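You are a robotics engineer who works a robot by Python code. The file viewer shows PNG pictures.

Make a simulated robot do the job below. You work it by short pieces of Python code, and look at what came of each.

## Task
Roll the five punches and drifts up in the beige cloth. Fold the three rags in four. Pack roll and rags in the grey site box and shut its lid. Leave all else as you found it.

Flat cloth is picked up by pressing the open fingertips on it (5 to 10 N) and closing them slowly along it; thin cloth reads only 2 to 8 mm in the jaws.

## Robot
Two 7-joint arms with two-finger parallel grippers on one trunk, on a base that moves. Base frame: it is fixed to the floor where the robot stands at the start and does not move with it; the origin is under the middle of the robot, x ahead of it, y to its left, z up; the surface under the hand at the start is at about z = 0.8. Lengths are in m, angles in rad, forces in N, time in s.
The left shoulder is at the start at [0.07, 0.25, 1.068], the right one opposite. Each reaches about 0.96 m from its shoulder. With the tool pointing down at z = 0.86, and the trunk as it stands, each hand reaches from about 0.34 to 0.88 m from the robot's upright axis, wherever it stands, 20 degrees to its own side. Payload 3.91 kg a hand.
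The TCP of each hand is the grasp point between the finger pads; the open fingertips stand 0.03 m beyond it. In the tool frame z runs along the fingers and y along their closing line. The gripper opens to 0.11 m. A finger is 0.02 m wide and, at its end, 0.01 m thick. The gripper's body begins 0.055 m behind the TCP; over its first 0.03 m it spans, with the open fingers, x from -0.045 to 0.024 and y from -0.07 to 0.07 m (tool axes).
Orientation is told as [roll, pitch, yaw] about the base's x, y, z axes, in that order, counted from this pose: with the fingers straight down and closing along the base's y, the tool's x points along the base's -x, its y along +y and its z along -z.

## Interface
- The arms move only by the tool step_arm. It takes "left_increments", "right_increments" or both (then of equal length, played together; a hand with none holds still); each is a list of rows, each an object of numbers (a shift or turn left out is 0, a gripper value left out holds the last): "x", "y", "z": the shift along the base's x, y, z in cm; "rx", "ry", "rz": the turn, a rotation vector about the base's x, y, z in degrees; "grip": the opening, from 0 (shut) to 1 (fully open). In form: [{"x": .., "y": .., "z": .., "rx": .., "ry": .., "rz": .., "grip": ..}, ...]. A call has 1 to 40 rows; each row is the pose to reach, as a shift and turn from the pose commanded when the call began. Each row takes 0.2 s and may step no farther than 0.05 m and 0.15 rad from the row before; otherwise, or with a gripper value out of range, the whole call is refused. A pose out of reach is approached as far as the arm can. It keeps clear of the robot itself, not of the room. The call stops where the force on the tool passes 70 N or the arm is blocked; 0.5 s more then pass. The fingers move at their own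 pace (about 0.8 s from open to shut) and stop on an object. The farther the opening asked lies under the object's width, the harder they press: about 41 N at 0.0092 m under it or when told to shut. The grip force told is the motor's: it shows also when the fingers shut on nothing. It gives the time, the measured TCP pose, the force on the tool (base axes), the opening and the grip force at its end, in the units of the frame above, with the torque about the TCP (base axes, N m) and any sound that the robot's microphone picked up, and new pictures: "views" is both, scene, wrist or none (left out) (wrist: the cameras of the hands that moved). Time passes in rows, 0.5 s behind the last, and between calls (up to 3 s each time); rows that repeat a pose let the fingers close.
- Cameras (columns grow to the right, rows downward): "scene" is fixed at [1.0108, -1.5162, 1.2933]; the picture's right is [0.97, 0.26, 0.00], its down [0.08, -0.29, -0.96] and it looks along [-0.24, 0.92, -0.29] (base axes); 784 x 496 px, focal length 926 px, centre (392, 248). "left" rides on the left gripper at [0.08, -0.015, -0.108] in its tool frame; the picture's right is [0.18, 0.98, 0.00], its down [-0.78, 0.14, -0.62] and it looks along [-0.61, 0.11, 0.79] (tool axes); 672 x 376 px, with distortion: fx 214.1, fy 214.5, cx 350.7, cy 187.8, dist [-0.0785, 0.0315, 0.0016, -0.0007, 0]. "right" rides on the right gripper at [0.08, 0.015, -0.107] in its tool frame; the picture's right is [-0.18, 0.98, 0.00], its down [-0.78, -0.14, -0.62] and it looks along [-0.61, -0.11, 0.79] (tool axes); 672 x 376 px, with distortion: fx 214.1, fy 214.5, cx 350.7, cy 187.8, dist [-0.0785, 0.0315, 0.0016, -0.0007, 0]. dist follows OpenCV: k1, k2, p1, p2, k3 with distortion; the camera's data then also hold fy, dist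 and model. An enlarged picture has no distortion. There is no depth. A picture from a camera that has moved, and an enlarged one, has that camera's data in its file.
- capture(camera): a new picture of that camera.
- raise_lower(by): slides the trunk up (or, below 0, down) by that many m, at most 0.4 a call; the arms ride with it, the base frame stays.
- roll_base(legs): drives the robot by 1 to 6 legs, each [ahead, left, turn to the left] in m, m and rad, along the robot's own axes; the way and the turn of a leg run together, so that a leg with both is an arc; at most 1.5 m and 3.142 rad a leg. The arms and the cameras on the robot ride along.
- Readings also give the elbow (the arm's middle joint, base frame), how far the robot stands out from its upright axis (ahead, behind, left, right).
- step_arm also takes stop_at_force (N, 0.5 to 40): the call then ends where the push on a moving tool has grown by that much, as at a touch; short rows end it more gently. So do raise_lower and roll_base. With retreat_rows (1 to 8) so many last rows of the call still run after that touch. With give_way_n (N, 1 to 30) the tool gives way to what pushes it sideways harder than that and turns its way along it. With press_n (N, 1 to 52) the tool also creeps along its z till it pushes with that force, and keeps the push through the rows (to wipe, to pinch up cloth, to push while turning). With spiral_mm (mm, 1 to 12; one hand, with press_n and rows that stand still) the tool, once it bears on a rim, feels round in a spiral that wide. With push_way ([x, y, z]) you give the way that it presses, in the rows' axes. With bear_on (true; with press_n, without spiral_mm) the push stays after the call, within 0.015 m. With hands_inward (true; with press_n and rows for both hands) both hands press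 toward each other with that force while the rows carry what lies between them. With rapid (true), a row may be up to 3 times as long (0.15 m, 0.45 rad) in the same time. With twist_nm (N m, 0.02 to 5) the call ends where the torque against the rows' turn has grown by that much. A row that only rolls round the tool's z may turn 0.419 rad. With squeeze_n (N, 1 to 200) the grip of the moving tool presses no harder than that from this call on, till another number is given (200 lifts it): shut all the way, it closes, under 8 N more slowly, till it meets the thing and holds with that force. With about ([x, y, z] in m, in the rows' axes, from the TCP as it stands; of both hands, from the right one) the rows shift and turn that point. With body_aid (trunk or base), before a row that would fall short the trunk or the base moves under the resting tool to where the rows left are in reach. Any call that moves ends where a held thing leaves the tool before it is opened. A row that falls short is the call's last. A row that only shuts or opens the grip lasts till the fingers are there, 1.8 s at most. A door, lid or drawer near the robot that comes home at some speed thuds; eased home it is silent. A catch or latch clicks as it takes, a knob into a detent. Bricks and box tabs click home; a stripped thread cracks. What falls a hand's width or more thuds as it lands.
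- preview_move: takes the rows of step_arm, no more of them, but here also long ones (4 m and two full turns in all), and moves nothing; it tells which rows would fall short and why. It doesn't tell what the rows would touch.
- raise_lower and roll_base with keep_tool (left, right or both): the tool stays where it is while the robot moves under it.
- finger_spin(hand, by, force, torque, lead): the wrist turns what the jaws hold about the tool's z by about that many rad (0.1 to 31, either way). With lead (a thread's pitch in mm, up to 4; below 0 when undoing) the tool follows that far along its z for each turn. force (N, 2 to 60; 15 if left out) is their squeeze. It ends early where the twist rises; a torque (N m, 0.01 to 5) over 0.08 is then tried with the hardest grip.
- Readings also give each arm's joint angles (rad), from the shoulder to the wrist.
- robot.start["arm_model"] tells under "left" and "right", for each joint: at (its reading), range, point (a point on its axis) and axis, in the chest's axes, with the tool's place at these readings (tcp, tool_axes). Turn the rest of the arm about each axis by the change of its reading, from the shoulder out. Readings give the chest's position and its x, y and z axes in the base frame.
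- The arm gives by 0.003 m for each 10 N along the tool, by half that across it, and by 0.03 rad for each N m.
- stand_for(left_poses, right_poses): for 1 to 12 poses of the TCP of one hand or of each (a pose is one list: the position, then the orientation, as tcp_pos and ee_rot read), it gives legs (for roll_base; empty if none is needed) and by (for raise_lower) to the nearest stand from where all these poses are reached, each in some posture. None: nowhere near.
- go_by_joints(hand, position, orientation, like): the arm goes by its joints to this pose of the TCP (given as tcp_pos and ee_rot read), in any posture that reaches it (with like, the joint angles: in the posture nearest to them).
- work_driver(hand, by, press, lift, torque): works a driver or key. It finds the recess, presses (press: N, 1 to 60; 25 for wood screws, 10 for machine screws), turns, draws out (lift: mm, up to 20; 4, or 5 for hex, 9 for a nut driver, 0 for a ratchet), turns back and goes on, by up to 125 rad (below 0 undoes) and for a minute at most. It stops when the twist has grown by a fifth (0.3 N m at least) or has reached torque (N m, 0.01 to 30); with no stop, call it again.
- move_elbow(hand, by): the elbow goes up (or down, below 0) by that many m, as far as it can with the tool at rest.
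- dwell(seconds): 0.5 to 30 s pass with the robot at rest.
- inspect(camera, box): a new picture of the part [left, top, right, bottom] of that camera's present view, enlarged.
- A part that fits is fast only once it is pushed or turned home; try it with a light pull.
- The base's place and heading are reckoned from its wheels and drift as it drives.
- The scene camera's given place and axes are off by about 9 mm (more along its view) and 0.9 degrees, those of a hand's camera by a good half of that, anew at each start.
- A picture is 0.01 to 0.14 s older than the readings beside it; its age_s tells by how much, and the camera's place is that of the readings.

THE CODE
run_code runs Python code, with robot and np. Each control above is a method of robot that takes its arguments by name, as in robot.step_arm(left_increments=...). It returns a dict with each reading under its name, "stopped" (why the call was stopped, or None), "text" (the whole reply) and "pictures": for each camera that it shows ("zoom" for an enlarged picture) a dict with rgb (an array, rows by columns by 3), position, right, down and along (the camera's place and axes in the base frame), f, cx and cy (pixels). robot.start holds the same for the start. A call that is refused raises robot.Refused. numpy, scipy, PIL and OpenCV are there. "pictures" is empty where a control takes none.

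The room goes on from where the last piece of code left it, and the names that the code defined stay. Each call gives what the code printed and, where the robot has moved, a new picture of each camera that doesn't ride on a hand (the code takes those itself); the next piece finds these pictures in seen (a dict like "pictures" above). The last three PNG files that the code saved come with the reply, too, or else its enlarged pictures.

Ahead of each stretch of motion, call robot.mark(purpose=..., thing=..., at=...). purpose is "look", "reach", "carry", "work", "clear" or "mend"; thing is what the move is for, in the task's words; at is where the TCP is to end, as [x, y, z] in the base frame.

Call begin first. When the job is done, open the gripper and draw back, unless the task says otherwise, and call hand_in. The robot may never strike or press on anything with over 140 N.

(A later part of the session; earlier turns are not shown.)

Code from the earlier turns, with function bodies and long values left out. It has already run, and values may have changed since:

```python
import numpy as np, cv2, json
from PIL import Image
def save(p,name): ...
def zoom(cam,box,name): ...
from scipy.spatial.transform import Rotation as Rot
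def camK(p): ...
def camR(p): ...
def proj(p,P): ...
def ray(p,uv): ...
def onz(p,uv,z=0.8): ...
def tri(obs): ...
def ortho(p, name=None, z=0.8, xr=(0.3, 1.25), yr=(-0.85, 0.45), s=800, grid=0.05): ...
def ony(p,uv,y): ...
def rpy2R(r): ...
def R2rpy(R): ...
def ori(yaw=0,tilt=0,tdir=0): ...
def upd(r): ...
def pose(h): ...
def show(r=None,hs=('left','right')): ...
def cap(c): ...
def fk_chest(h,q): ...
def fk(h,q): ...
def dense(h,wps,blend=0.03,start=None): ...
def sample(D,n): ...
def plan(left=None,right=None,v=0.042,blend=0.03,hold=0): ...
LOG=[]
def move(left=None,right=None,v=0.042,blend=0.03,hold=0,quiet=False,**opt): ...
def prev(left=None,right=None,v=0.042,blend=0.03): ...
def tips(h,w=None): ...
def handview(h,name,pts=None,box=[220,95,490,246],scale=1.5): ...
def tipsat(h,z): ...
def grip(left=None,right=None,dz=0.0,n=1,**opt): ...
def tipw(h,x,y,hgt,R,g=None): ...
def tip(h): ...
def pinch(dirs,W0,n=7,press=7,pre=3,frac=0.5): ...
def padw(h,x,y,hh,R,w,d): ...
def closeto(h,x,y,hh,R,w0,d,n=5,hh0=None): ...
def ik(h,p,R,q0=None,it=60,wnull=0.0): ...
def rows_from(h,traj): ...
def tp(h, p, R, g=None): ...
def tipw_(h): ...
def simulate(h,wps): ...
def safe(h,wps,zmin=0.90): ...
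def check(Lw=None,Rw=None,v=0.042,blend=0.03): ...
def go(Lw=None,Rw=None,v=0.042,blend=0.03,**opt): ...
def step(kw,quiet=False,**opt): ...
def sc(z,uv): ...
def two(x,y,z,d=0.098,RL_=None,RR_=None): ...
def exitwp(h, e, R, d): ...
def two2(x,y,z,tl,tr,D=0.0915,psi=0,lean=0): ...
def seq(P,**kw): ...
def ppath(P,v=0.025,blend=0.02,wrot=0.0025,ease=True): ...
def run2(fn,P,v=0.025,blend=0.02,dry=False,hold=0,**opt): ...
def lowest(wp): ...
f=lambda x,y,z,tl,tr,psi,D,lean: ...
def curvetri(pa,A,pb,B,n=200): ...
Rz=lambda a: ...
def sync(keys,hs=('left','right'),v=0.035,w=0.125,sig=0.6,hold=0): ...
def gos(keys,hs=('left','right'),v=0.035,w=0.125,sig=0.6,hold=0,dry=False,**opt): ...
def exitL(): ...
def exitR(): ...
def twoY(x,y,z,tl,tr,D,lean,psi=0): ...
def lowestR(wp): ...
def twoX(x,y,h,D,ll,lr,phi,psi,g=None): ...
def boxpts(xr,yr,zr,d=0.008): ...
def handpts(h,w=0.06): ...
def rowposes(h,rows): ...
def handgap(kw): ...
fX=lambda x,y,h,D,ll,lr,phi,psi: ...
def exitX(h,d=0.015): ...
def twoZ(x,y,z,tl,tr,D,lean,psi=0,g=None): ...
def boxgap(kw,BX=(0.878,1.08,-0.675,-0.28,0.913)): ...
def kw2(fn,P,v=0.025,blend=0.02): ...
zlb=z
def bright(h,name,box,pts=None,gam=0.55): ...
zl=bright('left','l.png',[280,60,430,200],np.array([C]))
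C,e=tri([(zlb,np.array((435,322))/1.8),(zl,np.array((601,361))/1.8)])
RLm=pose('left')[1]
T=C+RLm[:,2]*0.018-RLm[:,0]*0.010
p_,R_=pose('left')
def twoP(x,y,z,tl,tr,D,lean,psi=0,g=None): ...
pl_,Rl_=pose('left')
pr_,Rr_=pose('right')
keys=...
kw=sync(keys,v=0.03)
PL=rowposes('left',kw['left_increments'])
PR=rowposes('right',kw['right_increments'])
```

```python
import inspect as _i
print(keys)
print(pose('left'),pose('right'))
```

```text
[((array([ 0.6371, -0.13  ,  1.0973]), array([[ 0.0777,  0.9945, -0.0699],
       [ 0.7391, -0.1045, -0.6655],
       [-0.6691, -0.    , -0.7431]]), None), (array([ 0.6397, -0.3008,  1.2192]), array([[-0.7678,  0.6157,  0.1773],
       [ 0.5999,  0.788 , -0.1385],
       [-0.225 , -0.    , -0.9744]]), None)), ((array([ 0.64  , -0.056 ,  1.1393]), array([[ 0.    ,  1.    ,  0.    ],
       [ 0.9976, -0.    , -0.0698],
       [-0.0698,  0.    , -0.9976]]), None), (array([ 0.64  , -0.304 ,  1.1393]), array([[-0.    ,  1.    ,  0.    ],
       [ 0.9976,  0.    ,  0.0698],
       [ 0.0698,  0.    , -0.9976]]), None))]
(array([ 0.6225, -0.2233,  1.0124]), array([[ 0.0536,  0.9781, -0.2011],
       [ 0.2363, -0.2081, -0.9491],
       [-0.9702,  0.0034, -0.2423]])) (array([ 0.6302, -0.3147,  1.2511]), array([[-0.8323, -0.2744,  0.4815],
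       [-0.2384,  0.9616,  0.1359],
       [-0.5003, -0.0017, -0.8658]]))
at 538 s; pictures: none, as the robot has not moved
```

```python
keys=[keys[0],twoP(0.64,-0.18,1.125,4,4,0.228,0)]
robot.mark(purpose='work',thing='purple rag',at=[float(v) for v in keys[-1][0][0]])
r=gos(keys,v=0.03)
```

```text
t 541.7 stopped: None
  left pos [0.6405, -0.0555, 1.1394] rot [ -0.3  -3.9 -89.8] F [-0.2, 0.6, 0.4] w 0.0015 gf 41.0 q [2.505, 0.682, -2.164, 1.733, -0.843, 1.506, 2.403]
  right pos [0.6403, -0.3049, 1.1395] rot [  0.    3.7 -89.9] F [-0.2, 0.9, -0.1] w 0.0019 gf 41.1 q [2.442, 0.311, -2.068, 1.599, -0.719, 1.389, -0.56]
at 542 s; pictures: scene
```

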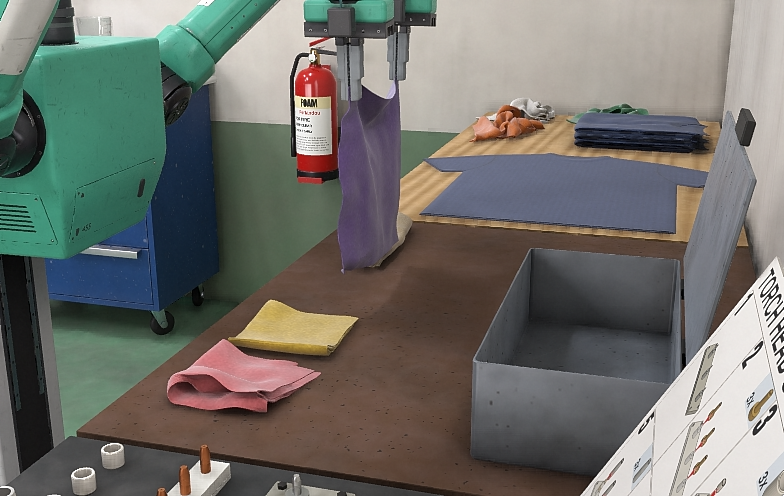

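```python
z=zoom('scene',[250,40,550,330],'a.png')
pl=cap('left'); pr=cap('right')
Image.fromarray(np.vstack([pl['rgb'],pr['rgb']])).resize((1008,1128)).save('b.png')
print(tips('left').mean(0),tips('right').mean(0))
```

```text
[ 0.6404 -0.0575  1.1095] [ 0.6403 -0.303   1.1096]
at 543 s; pictures: a.png, b.png
```

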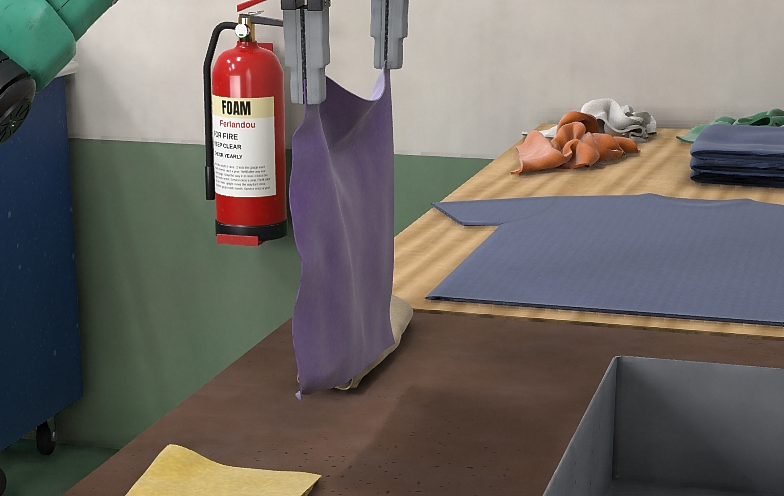

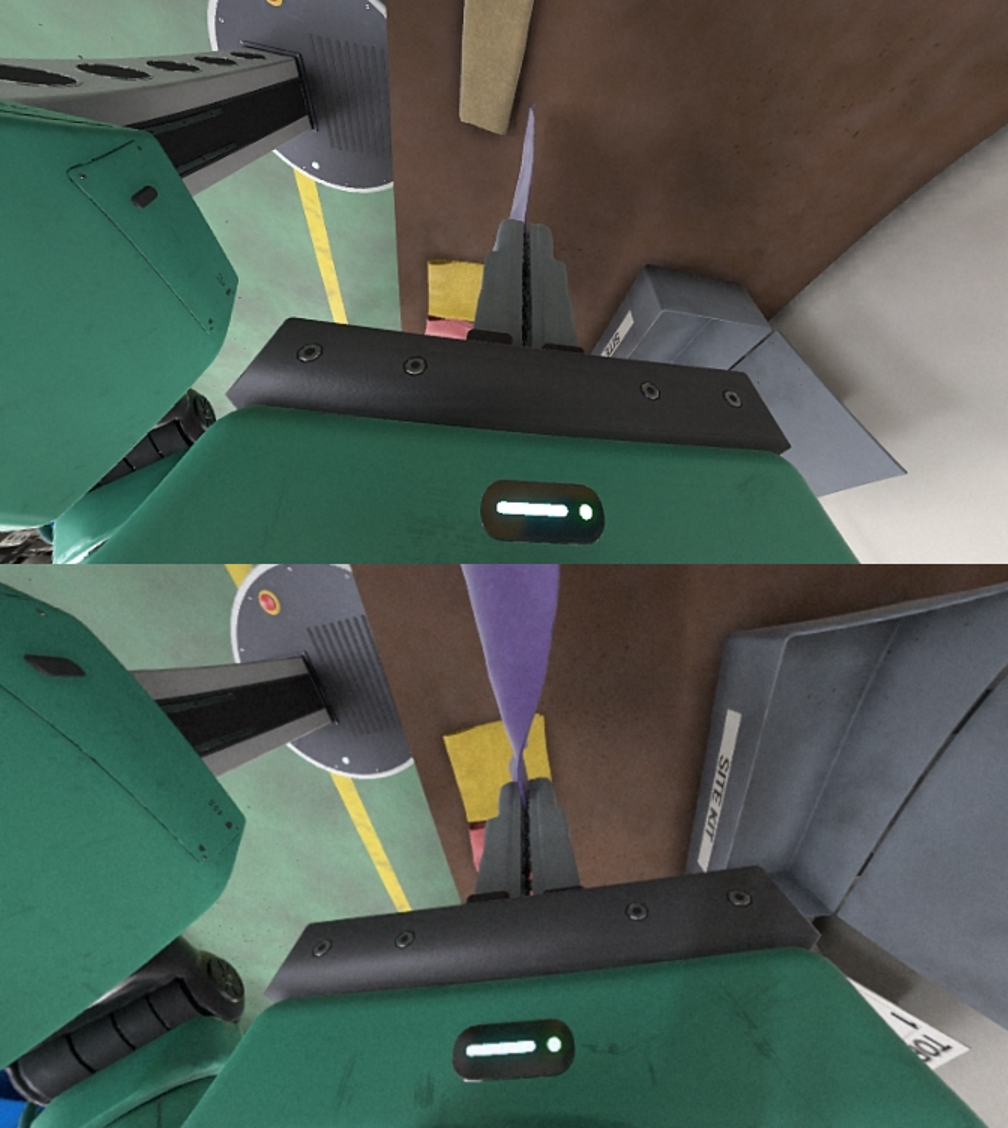

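```python
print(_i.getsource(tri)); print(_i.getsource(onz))
def onx(p,uv,x):
    a=onz(p,uv,0.0); o=np.array(p['position']); a=np.array(a).reshape(-1)[:3]; t=(x-o[0])/(a[0]-o[0]); return o+t*(a-o)
def ony(p,uv,y):
    a=onz(p,uv,0.0); o=np.array(p['position']); a=np.array(a).reshape(-1)[:3]; t=(y-o[1])/(a[1]-o[1]); return o+t*(a-o)
print('near lower',ony(z,(300,398),-0.315),'far lower',ony(z,(394,345),-0.05), 'sag',ony(z,(362,98),-0.15),ony(z,(345,88),-0.22),ony(z,(375,99),-0.10))
print('tips',proj(z,tips('left')),proj(z,tips('right')))
print(tri([z,pl],[(394,345),(355.5,68)]))
```

```text
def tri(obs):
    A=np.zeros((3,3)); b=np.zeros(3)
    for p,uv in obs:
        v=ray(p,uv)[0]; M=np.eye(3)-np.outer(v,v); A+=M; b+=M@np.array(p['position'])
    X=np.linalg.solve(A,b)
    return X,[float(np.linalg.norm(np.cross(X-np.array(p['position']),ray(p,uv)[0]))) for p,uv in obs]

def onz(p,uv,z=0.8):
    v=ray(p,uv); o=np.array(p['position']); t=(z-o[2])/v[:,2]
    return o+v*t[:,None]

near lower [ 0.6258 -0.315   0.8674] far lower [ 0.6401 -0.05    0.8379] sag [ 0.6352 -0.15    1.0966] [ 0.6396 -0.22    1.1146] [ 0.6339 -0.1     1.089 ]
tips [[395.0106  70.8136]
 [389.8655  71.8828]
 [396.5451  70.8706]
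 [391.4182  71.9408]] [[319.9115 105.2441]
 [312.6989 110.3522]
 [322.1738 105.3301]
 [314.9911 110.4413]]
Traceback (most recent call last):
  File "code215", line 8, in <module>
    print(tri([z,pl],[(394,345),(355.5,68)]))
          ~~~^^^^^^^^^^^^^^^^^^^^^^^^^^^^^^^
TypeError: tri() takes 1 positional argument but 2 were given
at 543 s; pictures: none, as the robot has not moved
```

```python
print(tri([(z,(394,345)),(pl,(355.5,68))]))
z2=zoom('scene',[320,200,440,290],'a.png')
zr=bright('right','b.png',[280,90,420,169])
zl=bright('left','c.png',[250,50,450,162])
```

```text
(array([ 0.6423, -0.0522,  0.8386]), [0.001593997937130973, 0.0015939979371311737])
at 543 s; pictures: a.png, b.png, c.png
```

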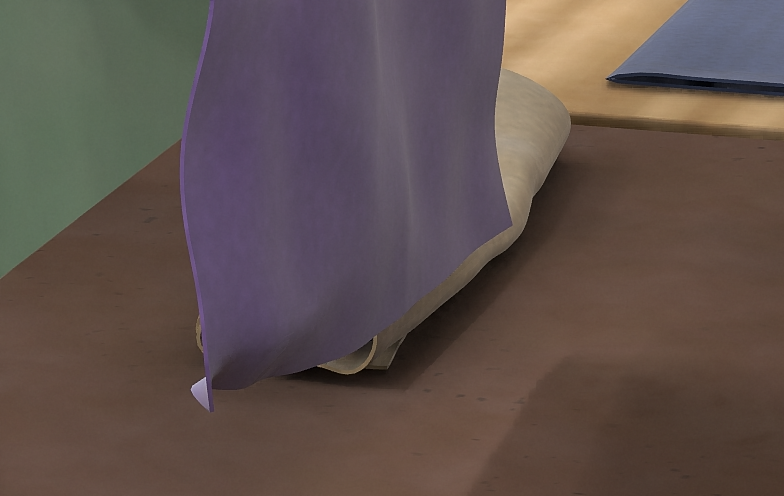

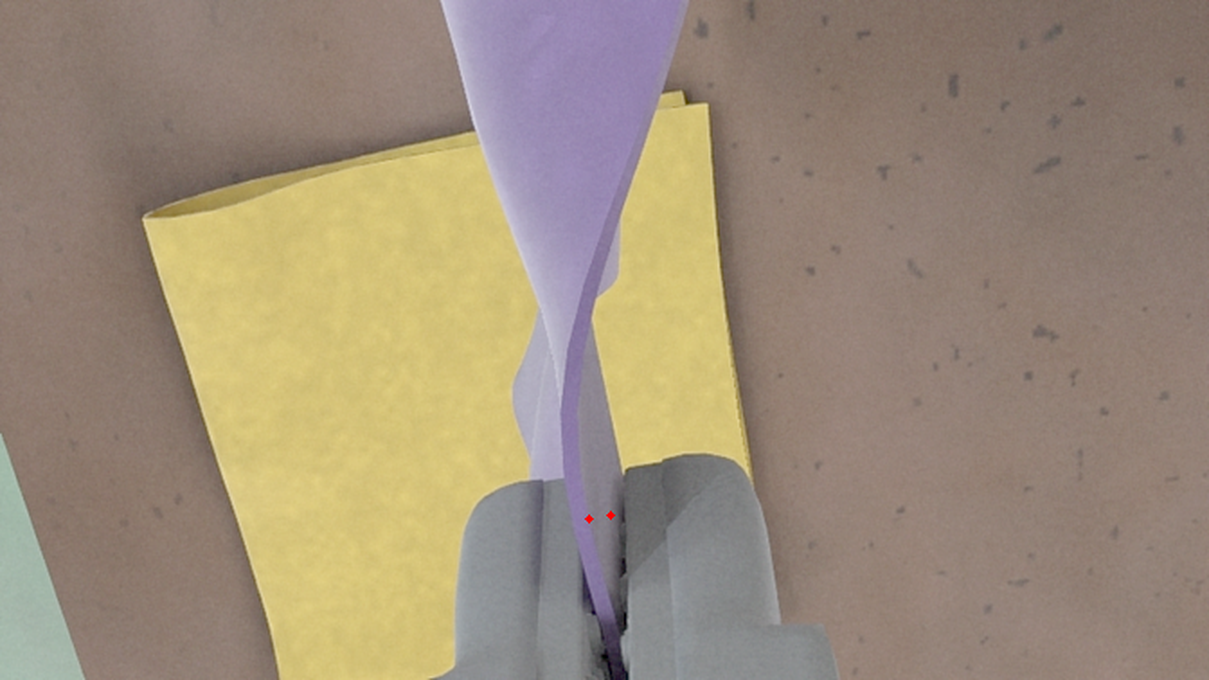

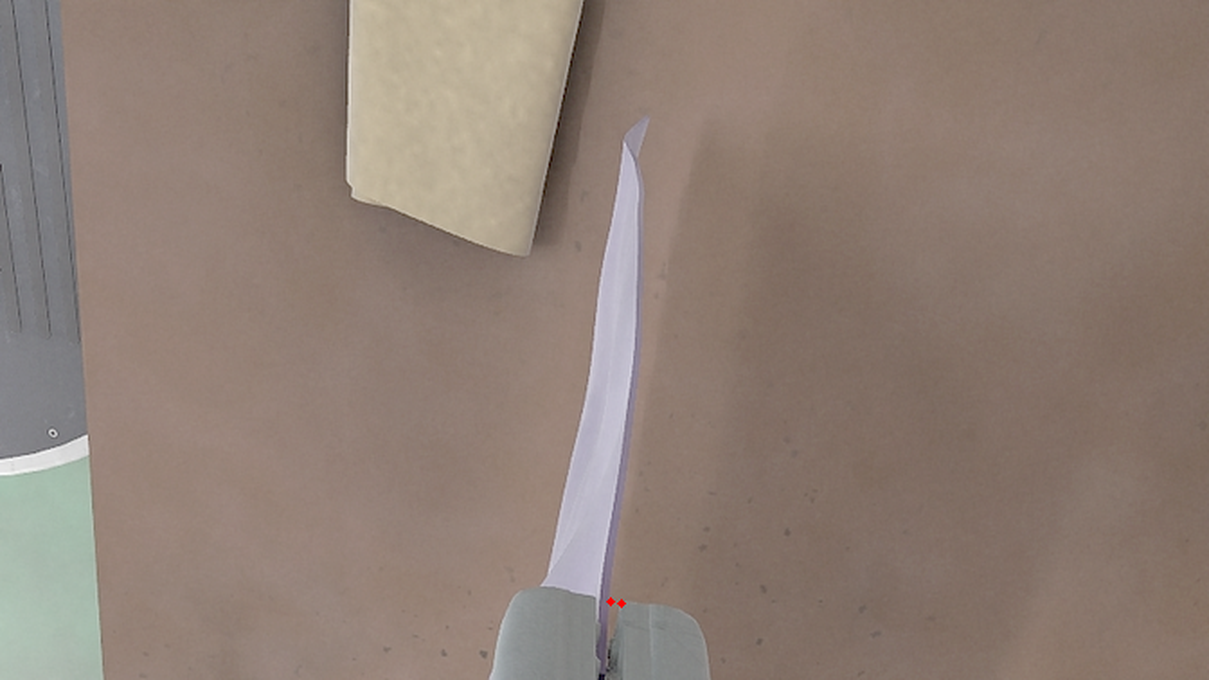

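```python
k=1209/zr['rgb'].shape[1]
for a in [(212,411),(191,389)]:
  for b in [(513,390),(615,283),(535,460)]:
    print(a,b,tri([(z2,a),(zr,(b[0]/k,b[1]/k))]))
z3=zoom('scene',[325,60,425,135],'a.png')
print(proj(z3,tips('left')),proj(z3,tips('right')))
```

```text
(212, 411) (513, 390) (array([ 0.6226, -0.3562,  0.8815]), [0.017536611894286316, 0.017536611894286413])
(212, 411) (615, 283) (array([ 0.6336, -0.3437,  0.8751]), [0.002961304058052586, 0.002961304058052664])
(212, 411) (535, 460) (array([ 0.6259, -0.37  ,  0.8867]), [0.018693952044398863, 0.018693952044398644])
(191, 389) (513, 390) (array([ 0.6202, -0.3554,  0.8863]), [0.014380747725449422, 0.01438074772544964])
(191, 389) (615, 283) (array([ 0.631 , -0.3431,  0.8801]), [4.672406766727509e-05, 4.672406766728956e-05])
(191, 389) (535, 460) (array([ 0.6234, -0.3691,  0.8913]), [0.015561861070116098, 0.015561861070116072])
[[569.015  141.3405]
 [549.1203 145.475 ]
 [574.9485 141.5608]
 [555.1244 145.6991]] [[278.6286 274.4732]
 [250.7395 294.2247]
 [287.3763 274.806 ]
 [259.6028 294.5695]]
at 543 s; pictures: a.png
```

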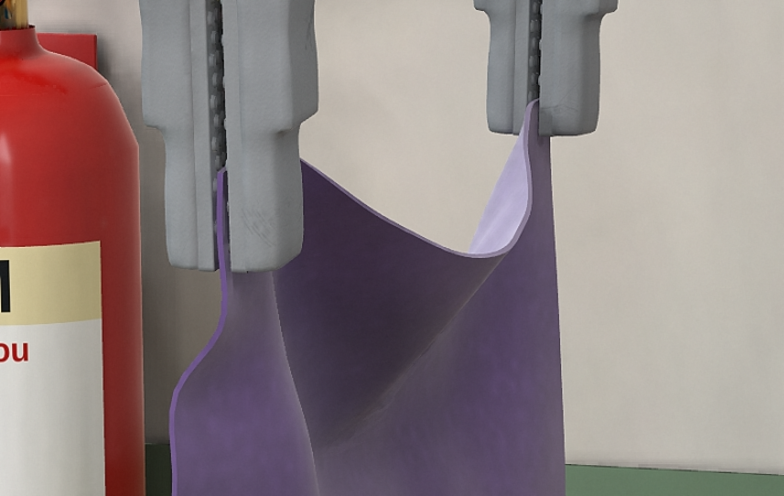

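```python
def twoQ(x,y,z,tl,tr,D,lean,ex,ez,ey=0,g=None):
    a,b=twoP(x,y,z,tl,tr,D,lean,0,g); e=np.array([ex,0,ez])/2
    return (a[0]+e,a[1],a[2]),(b[0]-e,b[1],b[2])
P=[(0.64,-0.18,1.125,4,4,0.228,0,0,0),(0.642,-0.178,1.085,4,4,0.232,0,0,0.026),(0.665,-0.177,1.05,4,4,0.232,0,0.002,0.026),(0.75,-0.176,0.975,4,4,0.232,0,0.008,0.022),(0.862,-0.175,0.945,4,4,0.232,0,0.016,0.014)]
kw=kw2(twoQ,P,v=0.022); print(boxgap(kw),handgap(kw).min(),len(kw['left_increments']))
run2(twoQ,P,v=0.022,dry=True)
```

```text
[np.float64(0.216), np.float64(0.009)] 0.098 16
16 rows every row is in reach (True, np.float64(1.204)) (True, np.float64(1.2))
at 543 s; pictures: scene
```

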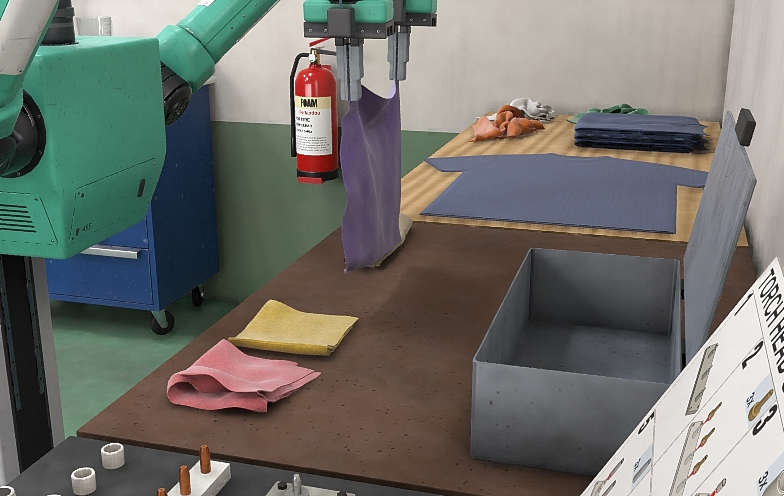

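```python
P[-1]=(0.856,-0.175,0.942,4,4,0.232,0,0.016,0.014)
robot.mark(purpose='work',thing='purple rag',at=[float(v) for v in twoQ(*P[-1])[0][0]])
r=run2(twoQ,P,v=0.022)
Plast=P[-1]
```

```text
t 547.6 stopped: None
  left pos [0.8643, -0.0473, 0.963] rot [  0.   -3.9 -89.9] F [-0.2, 0.6, 0.5] w 0.0015 gf 41.0 q [1.955, 0.405, -2.145, 1.038, -0.997, 1.381, 2.054]
  right pos [0.848, -0.3023, 0.9493] rot [  0.2   4.  -90. ] F [-0.1, 0.6, -0.3] w 0.0019 gf 41.4 q [1.95, 0.079, -2.192, 0.963, -0.86, 1.302, -0.895]
at 548 s; pictures: scene
```

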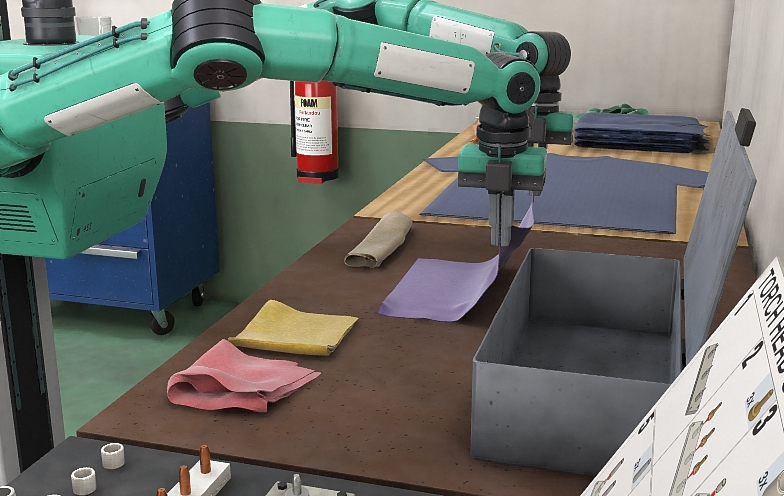

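```python
z=zoom('scene',[310,170,570,335],'a.png')
pl=cap('left'); pr=cap('right')
Image.fromarray(np.vstack([pl['rgb'],pr['rgb']])).resize((1008,1128)).save('b.png')
o1=ortho(z,None,0.802,(0.5,0.95),(-0.45,0.1),1200); o2=ortho(pl,None,0.802,(0.5,0.95),(-0.45,0.1),1200); o3=ortho(pr,None,0.802,(0.5,0.95),(-0.45,0.1),1200)
Image.fromarray(np.hstack([o1,o2,o3])).save('c.png')
```

```text
at 548 s; pictures: a.png, b.png, c.png
```

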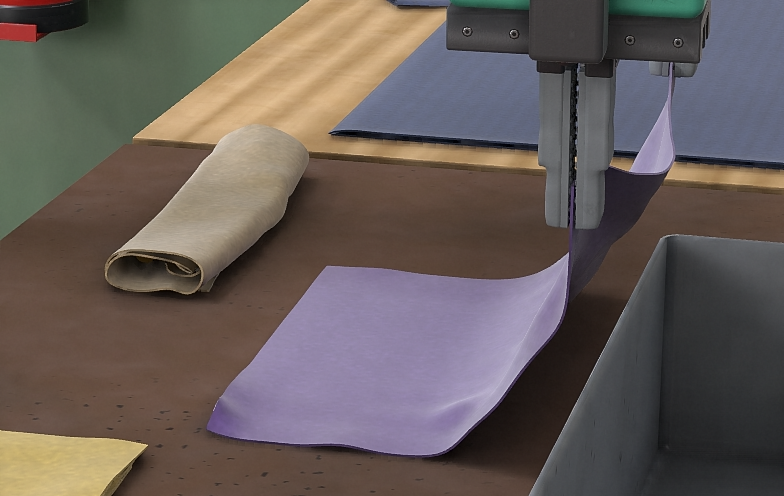

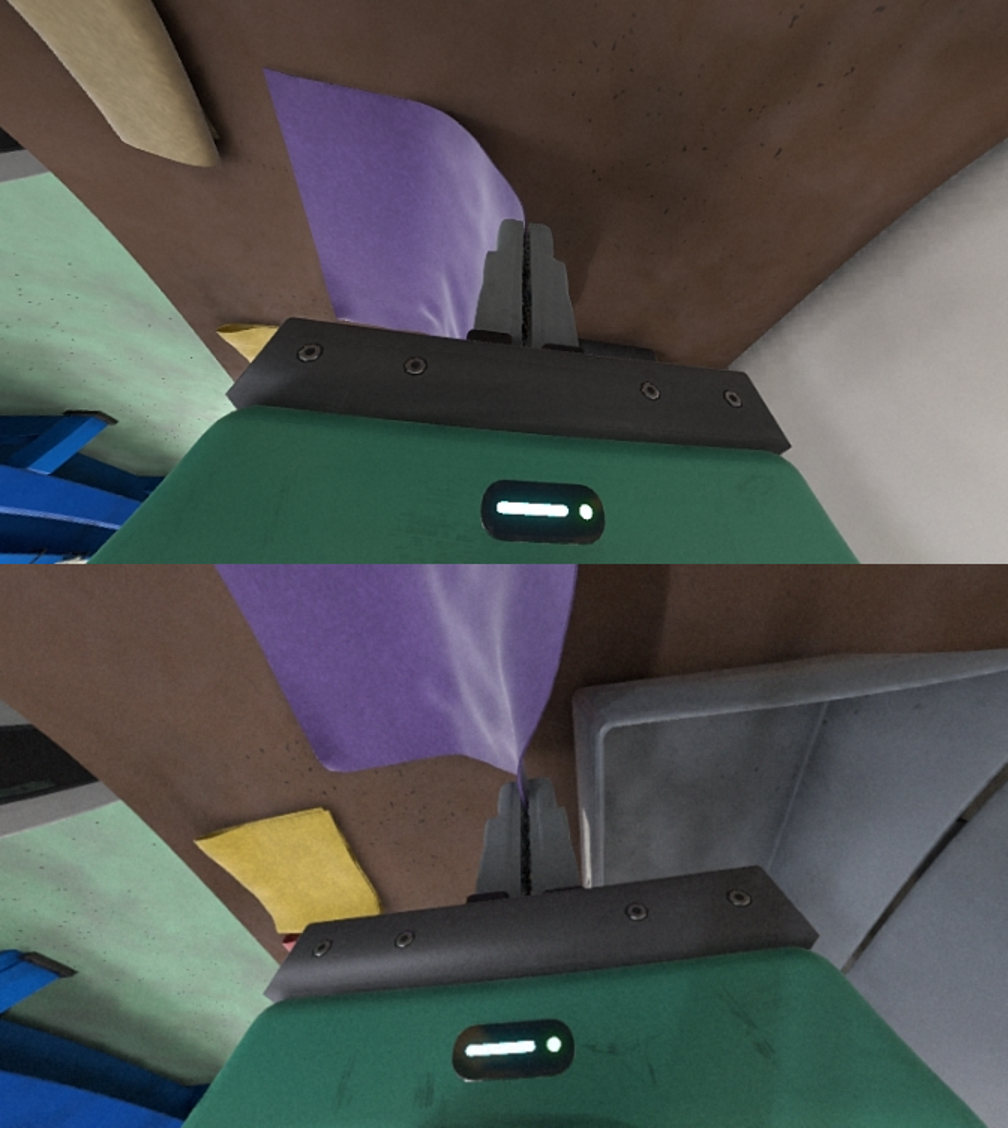

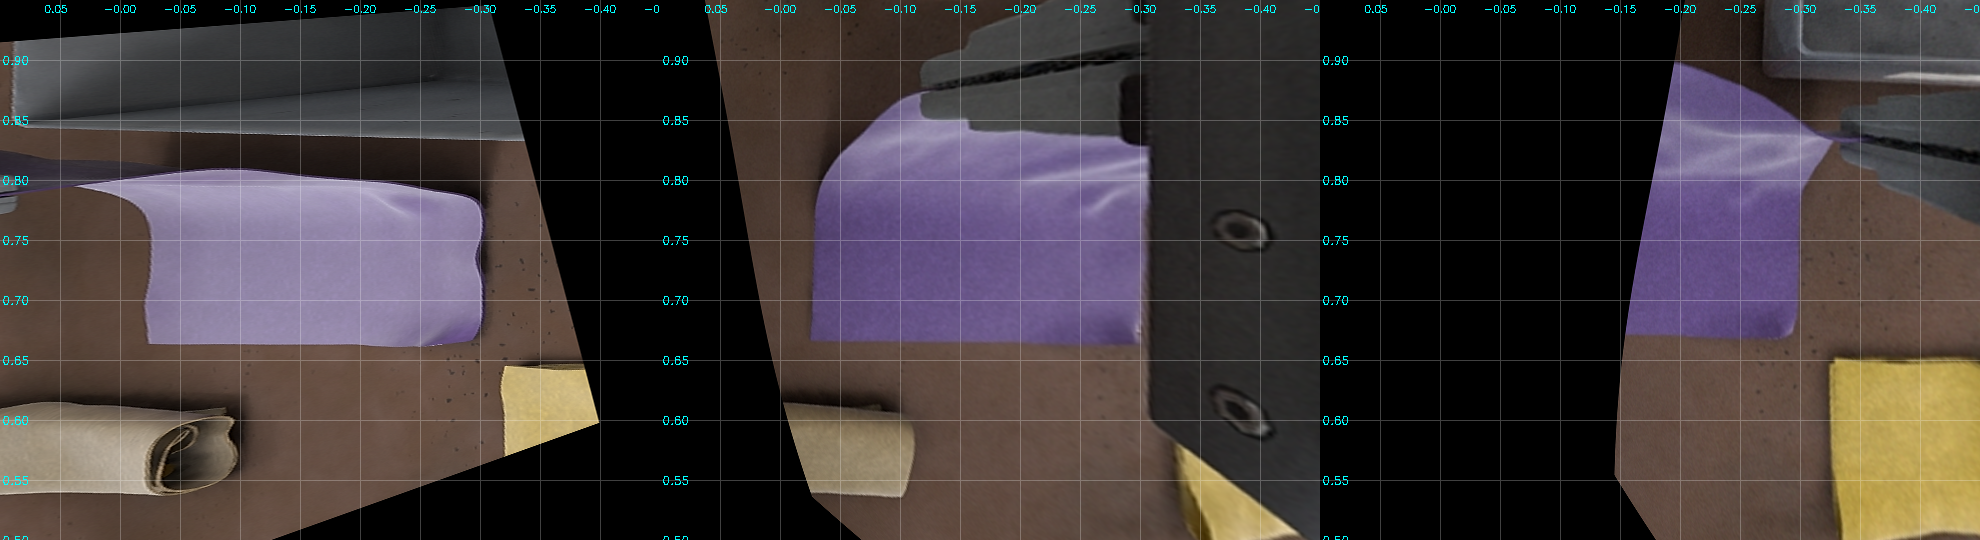

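```python
z2=zoom('scene',[365,285,445,335],'a.png')
zr=bright('right','b.png',[160,70,300,149])
print(LOG[-1][:200])
```

```text
t: 547.6
left_tcp_pos: [0.8643, -0.0473, 0.963]
left_ee_rot: [0.0, -0.068, -1.569]
left_force: [-0.2, 0.6, 0.5]
left_moment: [-0.07, -0.05, -0.03]
left_grip_width: 0.0015
left_gripper_force: 41.0
left
at 548 s; pictures: a.png, b.png
```

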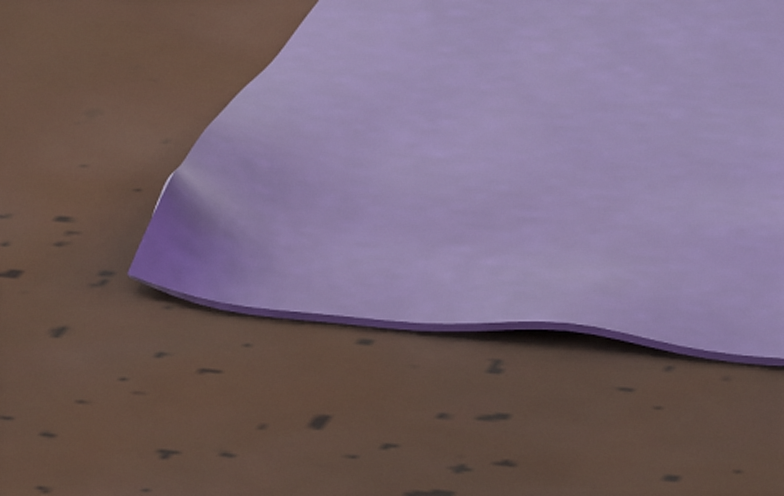

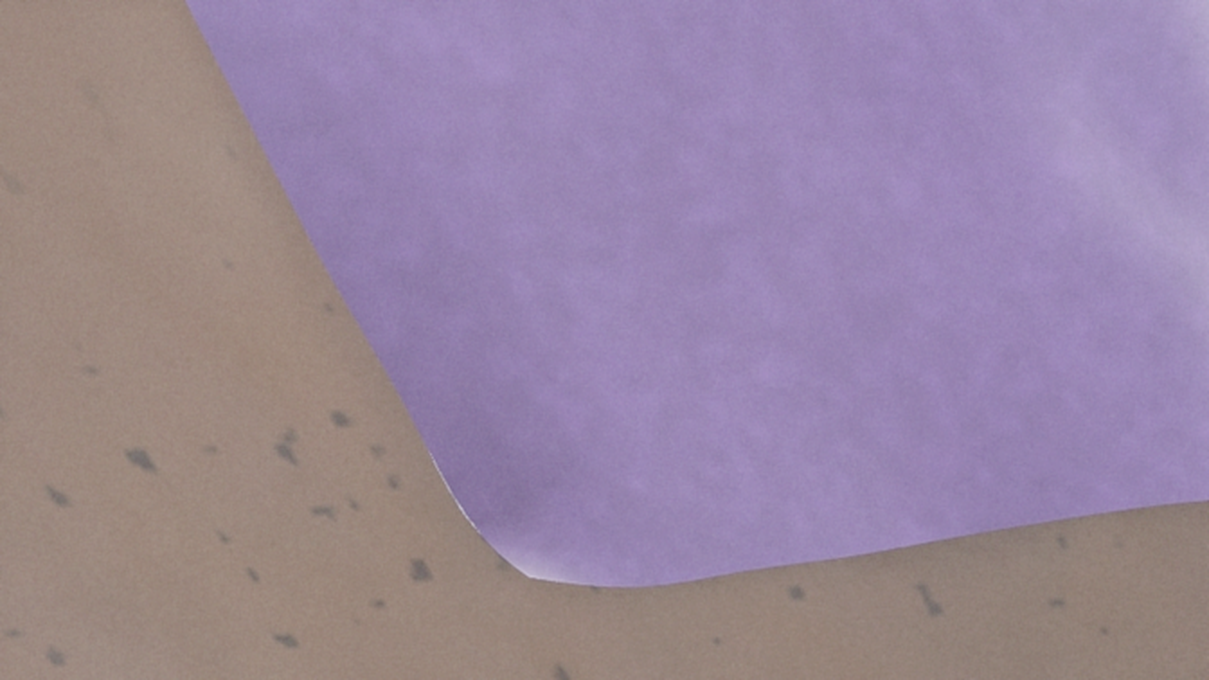

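```python
P=[Plast,(0.805,-0.168,0.928,4,4,0.232,-8,0.004,0.016),(0.74,-0.162,0.888,4,4,0.232,-22,-0.008,0.010),(0.690,-0.160,0.837,4,4,0.232,-30,-0.014,0.0)]
kw=kw2(twoQ,P,v=0.02); print(boxgap(kw),[lowest(w) for w in twoQ(*P[-1])])
robot.mark(purpose='work',thing='purple rag',at=[float(v) for v in twoQ(*P[-1])[0][0]])
r=run2(twoQ,P,v=0.02)
Plast=P[-1]
```

```text
[np.float64(0.214), np.float64(0.015)] [array([0.86 , 0.906, 0.817]), array([0.859, 0.897, 0.817])]
t 550.7 stopped: None
  left pos [0.6755, -0.0329, 0.8496] rot [ 30.   -3.6 -92. ] F [0.3, 0.3, 0.2] w 0.0015 gf 41.1 q [1.796, 0.956, -2.011, 2.14, -2.117, 1.052, 2.922]
  right pos [0.6895, -0.2871, 0.8493] rot [ 29.9   3.7 -87.8] F [-0.1, 0.4, -0.4] w 0.0019 gf 41.0 q [2.002, 0.246, -2.222, 1.923, -1.963, 0.913, 0.262]
at 551 s; pictures: scene
```

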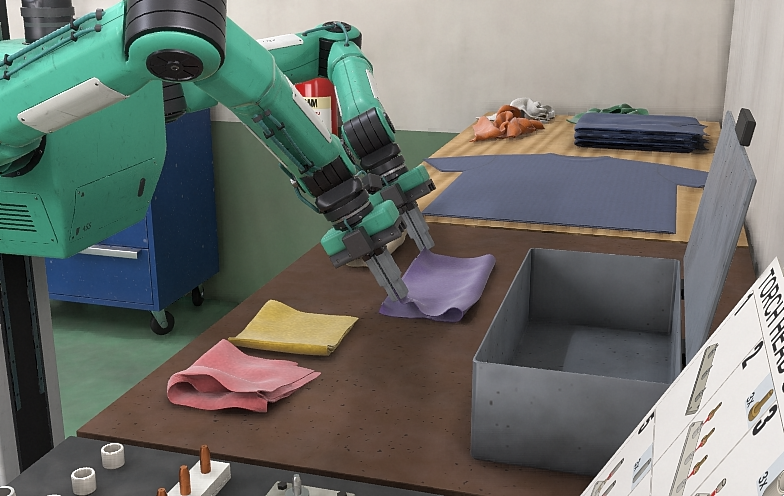

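```python
z=zoom('scene',[340,215,530,335],'a.png')
pl=cap('left'); pr=cap('right')
Image.fromarray(np.vstack([pl['rgb'],pr['rgb']])).resize((1008,1128)).save('b.png')
o1=ortho(z,None,0.804,(0.6,0.9),(-0.4,0.05),1400); o2=ortho(pl,None,0.804,(0.6,0.9),(-0.4,0.05),1400); o3=ortho(pr,None,0.804,(0.6,0.9),(-0.4,0.05),1400)
Image.fromarray(np.hstack([o1,o2,o3])).save('c.png')
```

```text
at 551 s; pictures: a.png, b.png, c.png
```

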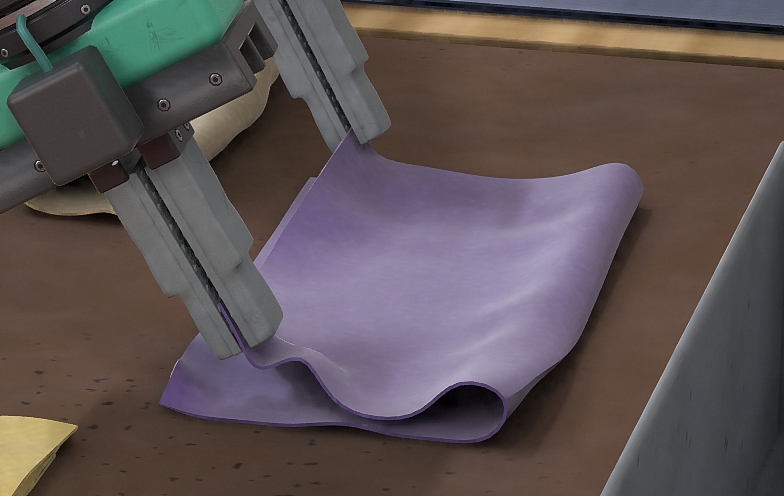

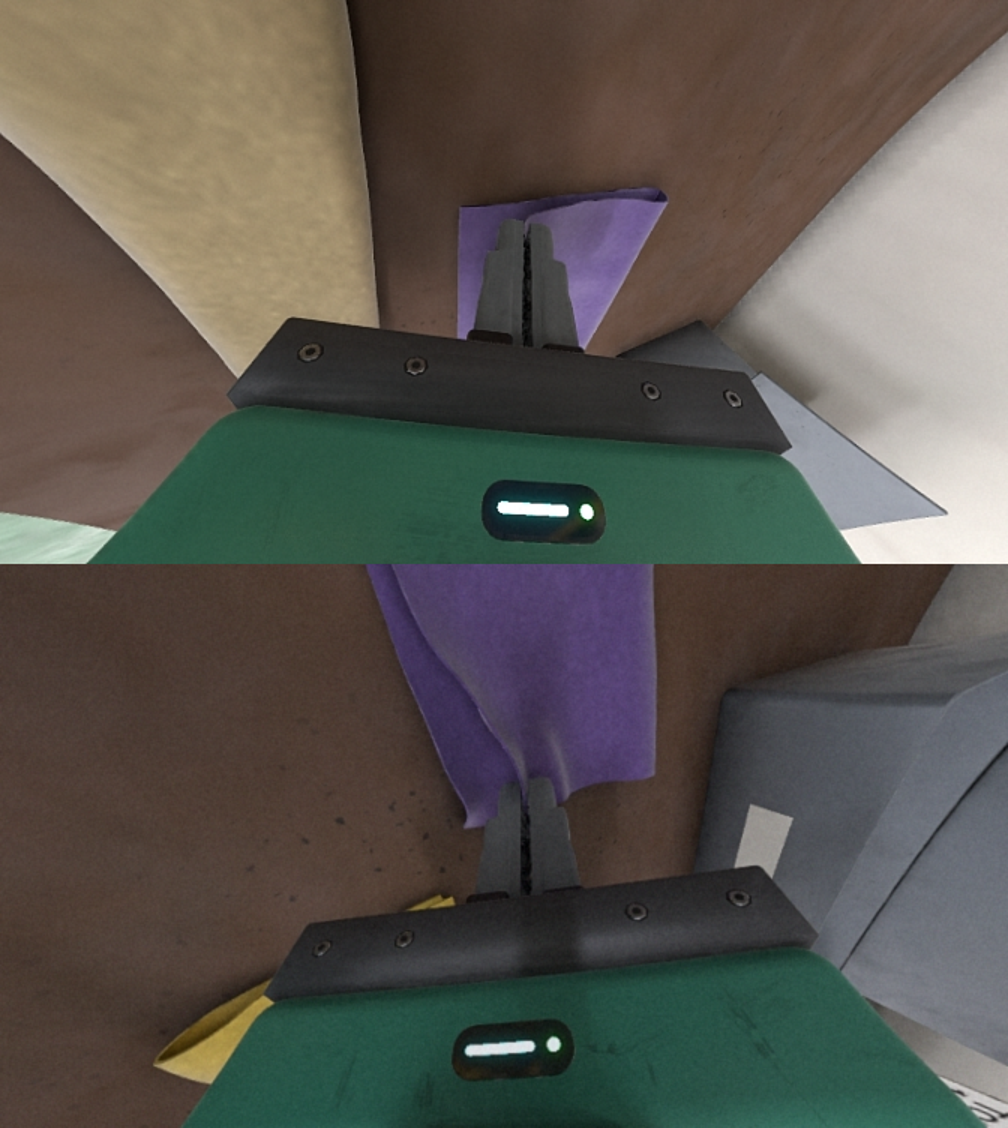

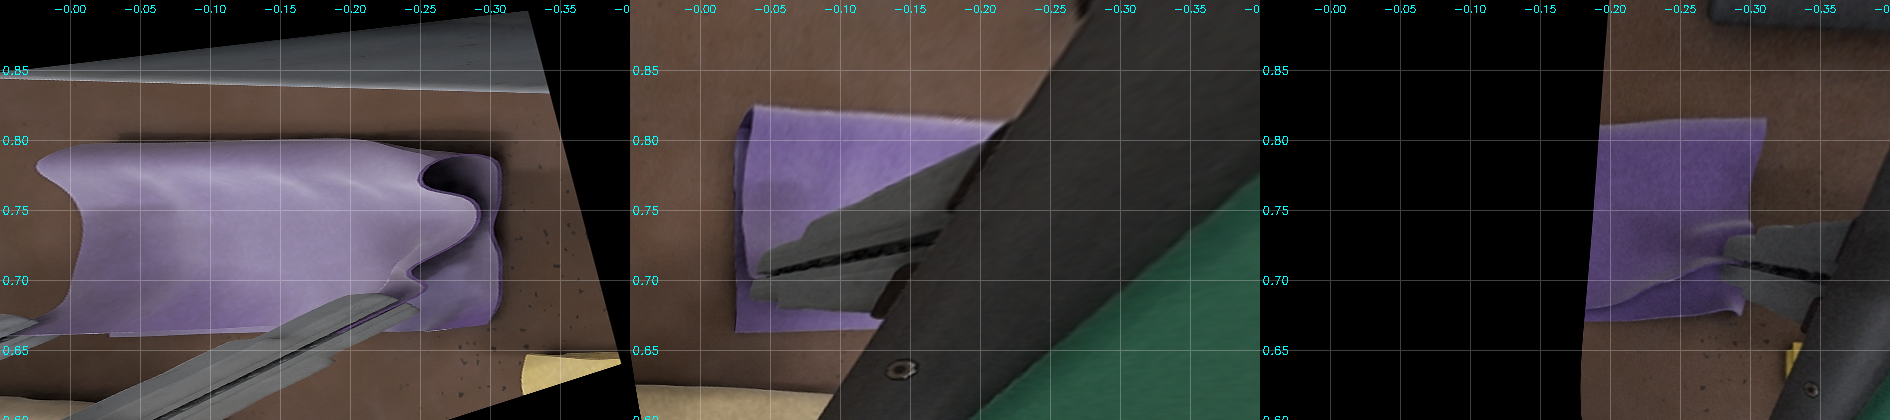

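```python
pL,RL=pose('left'); pR,RR=pose('right')
a=pL+[-0.005,0.002,-0.002]; b=pR+[-0.010,0.0,-0.002]
trL=[((pL+a)/2,RL,0.0),(a,RL,0.0),(a,RL,0.018),(a,RL,0.018),(a+[0,0.012,0.001],RL,0.018),(a+[0,0.028,0.003],RL,0.018),(a+[0,0.036,0.012],RL,0.018)]
trR=[((pR+b)/2,RR,0.0),(b,RR,0.0),(b,RR,0.018),(b,RR,0.018),(b+[0,-0.012,0.001],RR,0.018),(b+[0,-0.030,0.003],RR,0.018),(b+[0,-0.040,0.012],RR,0.018)]
print(lowest((a,RL,0.018)),lowest((b,RR,0.018)))
robot.mark(purpose='clear',thing='purple rag',at=[float(v) for v in trL[-1][0]])
r=step({'left_increments':rows_from('left',trL),'right_increments':rows_from('right',trR)})
```

```text
[0.859 0.905 0.815] [0.857 0.895 0.815]
t 553.2 stopped: None
  left pos [0.671, 0.0047, 0.8593] rot [ 30.4  -3.4 -92. ] F [0.3, 0.6, 0.1] w 0.0186 gf 0.1 q [1.82, 1.065, -2.012, 2.155, -2.091, 1.038, 2.817]
  right pos [0.68, -0.3266, 0.859] rot [ 29.9   3.6 -87.8] F [0.0, 0.7, -0.2] w 0.018 gf 0.1 q [1.997, 0.377, -2.196, 2.009, -2.0, 0.958, 0.213]
at 553 s; pictures: scene
```

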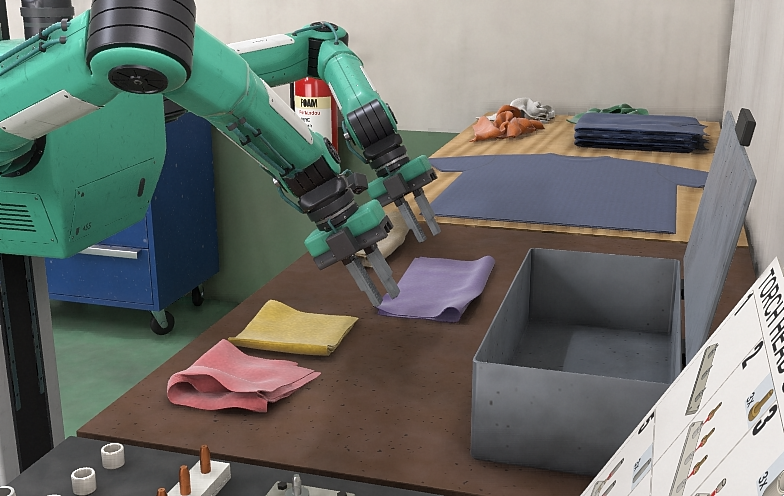

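```python
z=zoom('scene',[340,215,530,335],'a.png')
pl=cap('left'); pr=cap('right')
Image.fromarray(np.vstack([pl['rgb'],pr['rgb']])).resize((1008,1128)).save('b.png')
o1=ortho(z,None,0.804,(0.6,0.9),(-0.4,0.05),1400); o2=ortho(pl,None,0.804,(0.6,0.9),(-0.4,0.05),1400); o3=ortho(pr,None,0.804,(0.6,0.9),(-0.4,0.05),1400)
Image.fromarray(np.hstack([o1,o2,o3])).save('c.png')
```

```text
at 553 s; pictures: a.png, b.png, c.png
```

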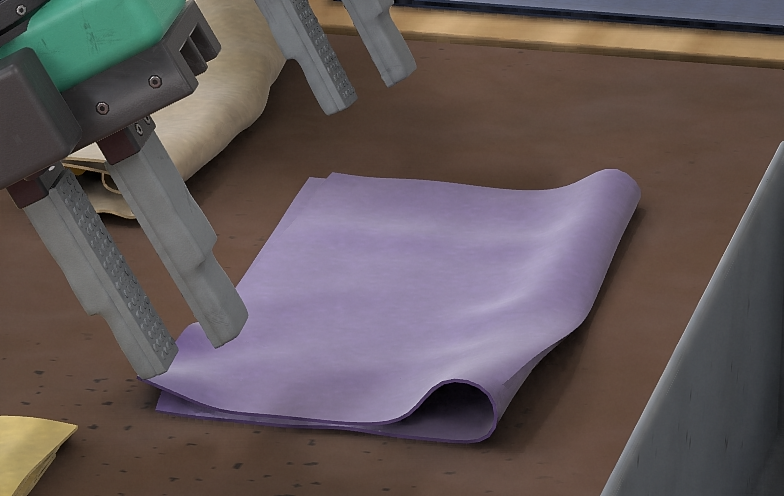

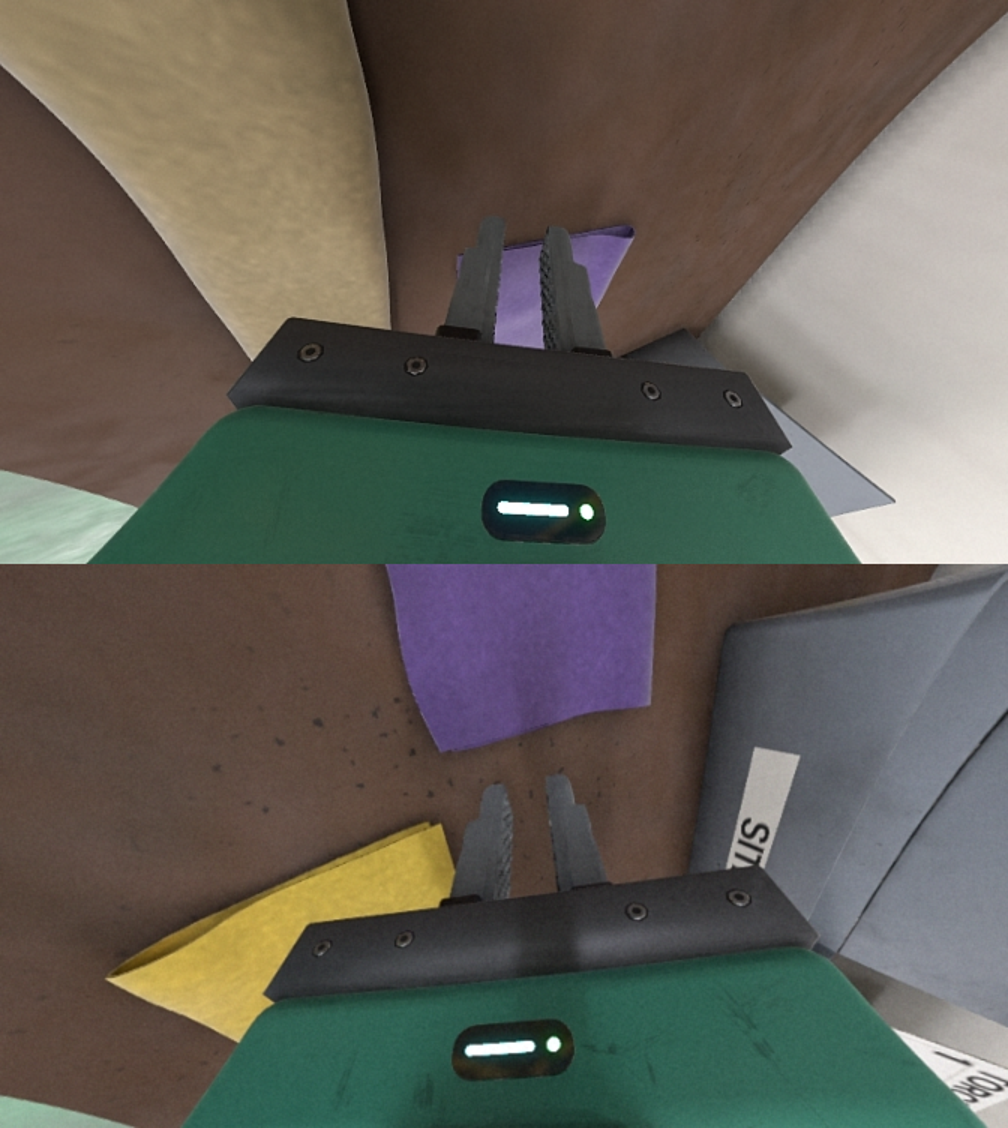

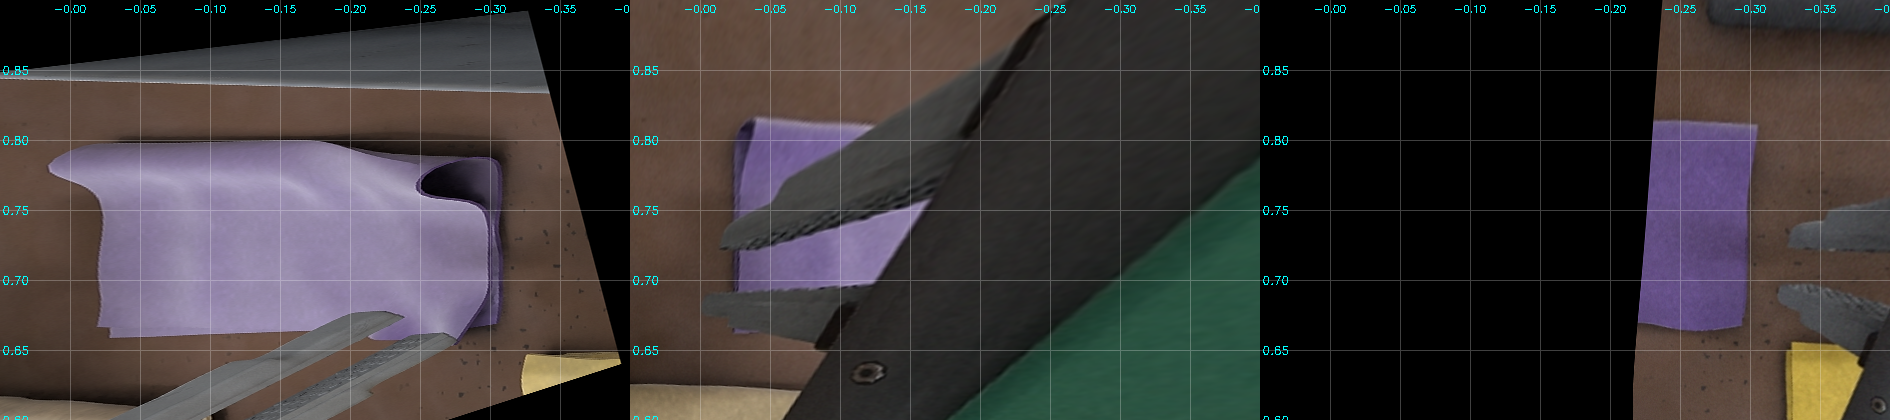

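```python
def twoM(x,y,h,D,ll,lr,phi,psi,g=None):
    """hands along x (right near, left far); phi>0 leans the bodies toward +y"""
    Z=Rz(psi)@Rot.from_euler('x',-phi,degrees=True).as_matrix(); u=Z@np.array([1,0,0.])
    RL_=Z@ori(180,ll,180); RR_=Z@ori(0,lr,0)
    a=np.array([x,y])+u[:2]*D/2; b=np.array([x,y])-u[:2]*D/2
    return tipw('left',a[0],a[1],h,RL_,g),tipw('right',b[0],b[1],h,RR_,g)
fM=lambda x,y,h,D,ll,lr,phi,psi: twoM(x,y,h,D,ll,lr,phi,psi,0.0)
for ll,lr in [(10,6),(8,8),(10,10),(6,10),(6,6)]:
    k1=(tipw('left',0.745,-0.035,0.075,ori(222,10,60),0.062),tipw('right',0.682,-0.29,0.075,ori(-42,16,0),0.062))
    k2=twoM(0.734,-0.163,0.05,0.097,ll,lr,0,0,0.062)
    keys=[k1,k2]; kw=sync(keys); print(ll,lr,handgap(kw),boxgap(kw)); gos(keys,dry=True)
```

```text
10 6 [0.172 0.159 0.146 0.137 0.131 0.13  0.133 0.127 0.106 0.081 0.055 0.025 0.016 0.006 0.011 0.014] [np.float64(0.076), np.float64(0.161)]
16 rows every row is in reach [(True, np.float64(1.119)), (True, np.float64(1.19))]
8 8 [0.172 0.159 0.146 0.137 0.131 0.13  0.133 0.127 0.107 0.082 0.056 0.025 0.016 0.006 0.01  0.014] [np.float64(0.079), np.float64(0.161)]
16 rows every row is in reach [(True, np.float64(1.119)), (True, np.float64(1.195))]
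10 10 [0.172 0.159 0.146 0.137 0.131 0.13  0.133 0.127 0.106 0.081 0.056 0.026 0.02  0.012 0.016 0.02 ] [np.float64(0.076), np.float64(0.161)]
16 rows every row is in reach [(True, np.float64(1.119)), (True, np.float64(1.2))]
6 10 [0.172 0.159 0.146 0.137 0.132 0.13  0.133 0.128 0.108 0.082 0.056 0.026 0.015 0.007 0.01  0.013] [np.float64(0.081), np.float64(0.161)]
16 rows every row is in reach [(True, np.float64(1.119)), (True, np.float64(1.2))]
6 6 [0.172 0.159 0.146 0.137 0.132 0.13  0.133 0.128 0.108 0.082 0.056 0.025 0.011 0.001 0.004 0.008] [np.float64(0.081), np.float64(0.161)]
16 rows every row is in reach [(True, np.float64(1.119)), (True, np.float64(1.19))]
at 553 s; pictures: scene
```

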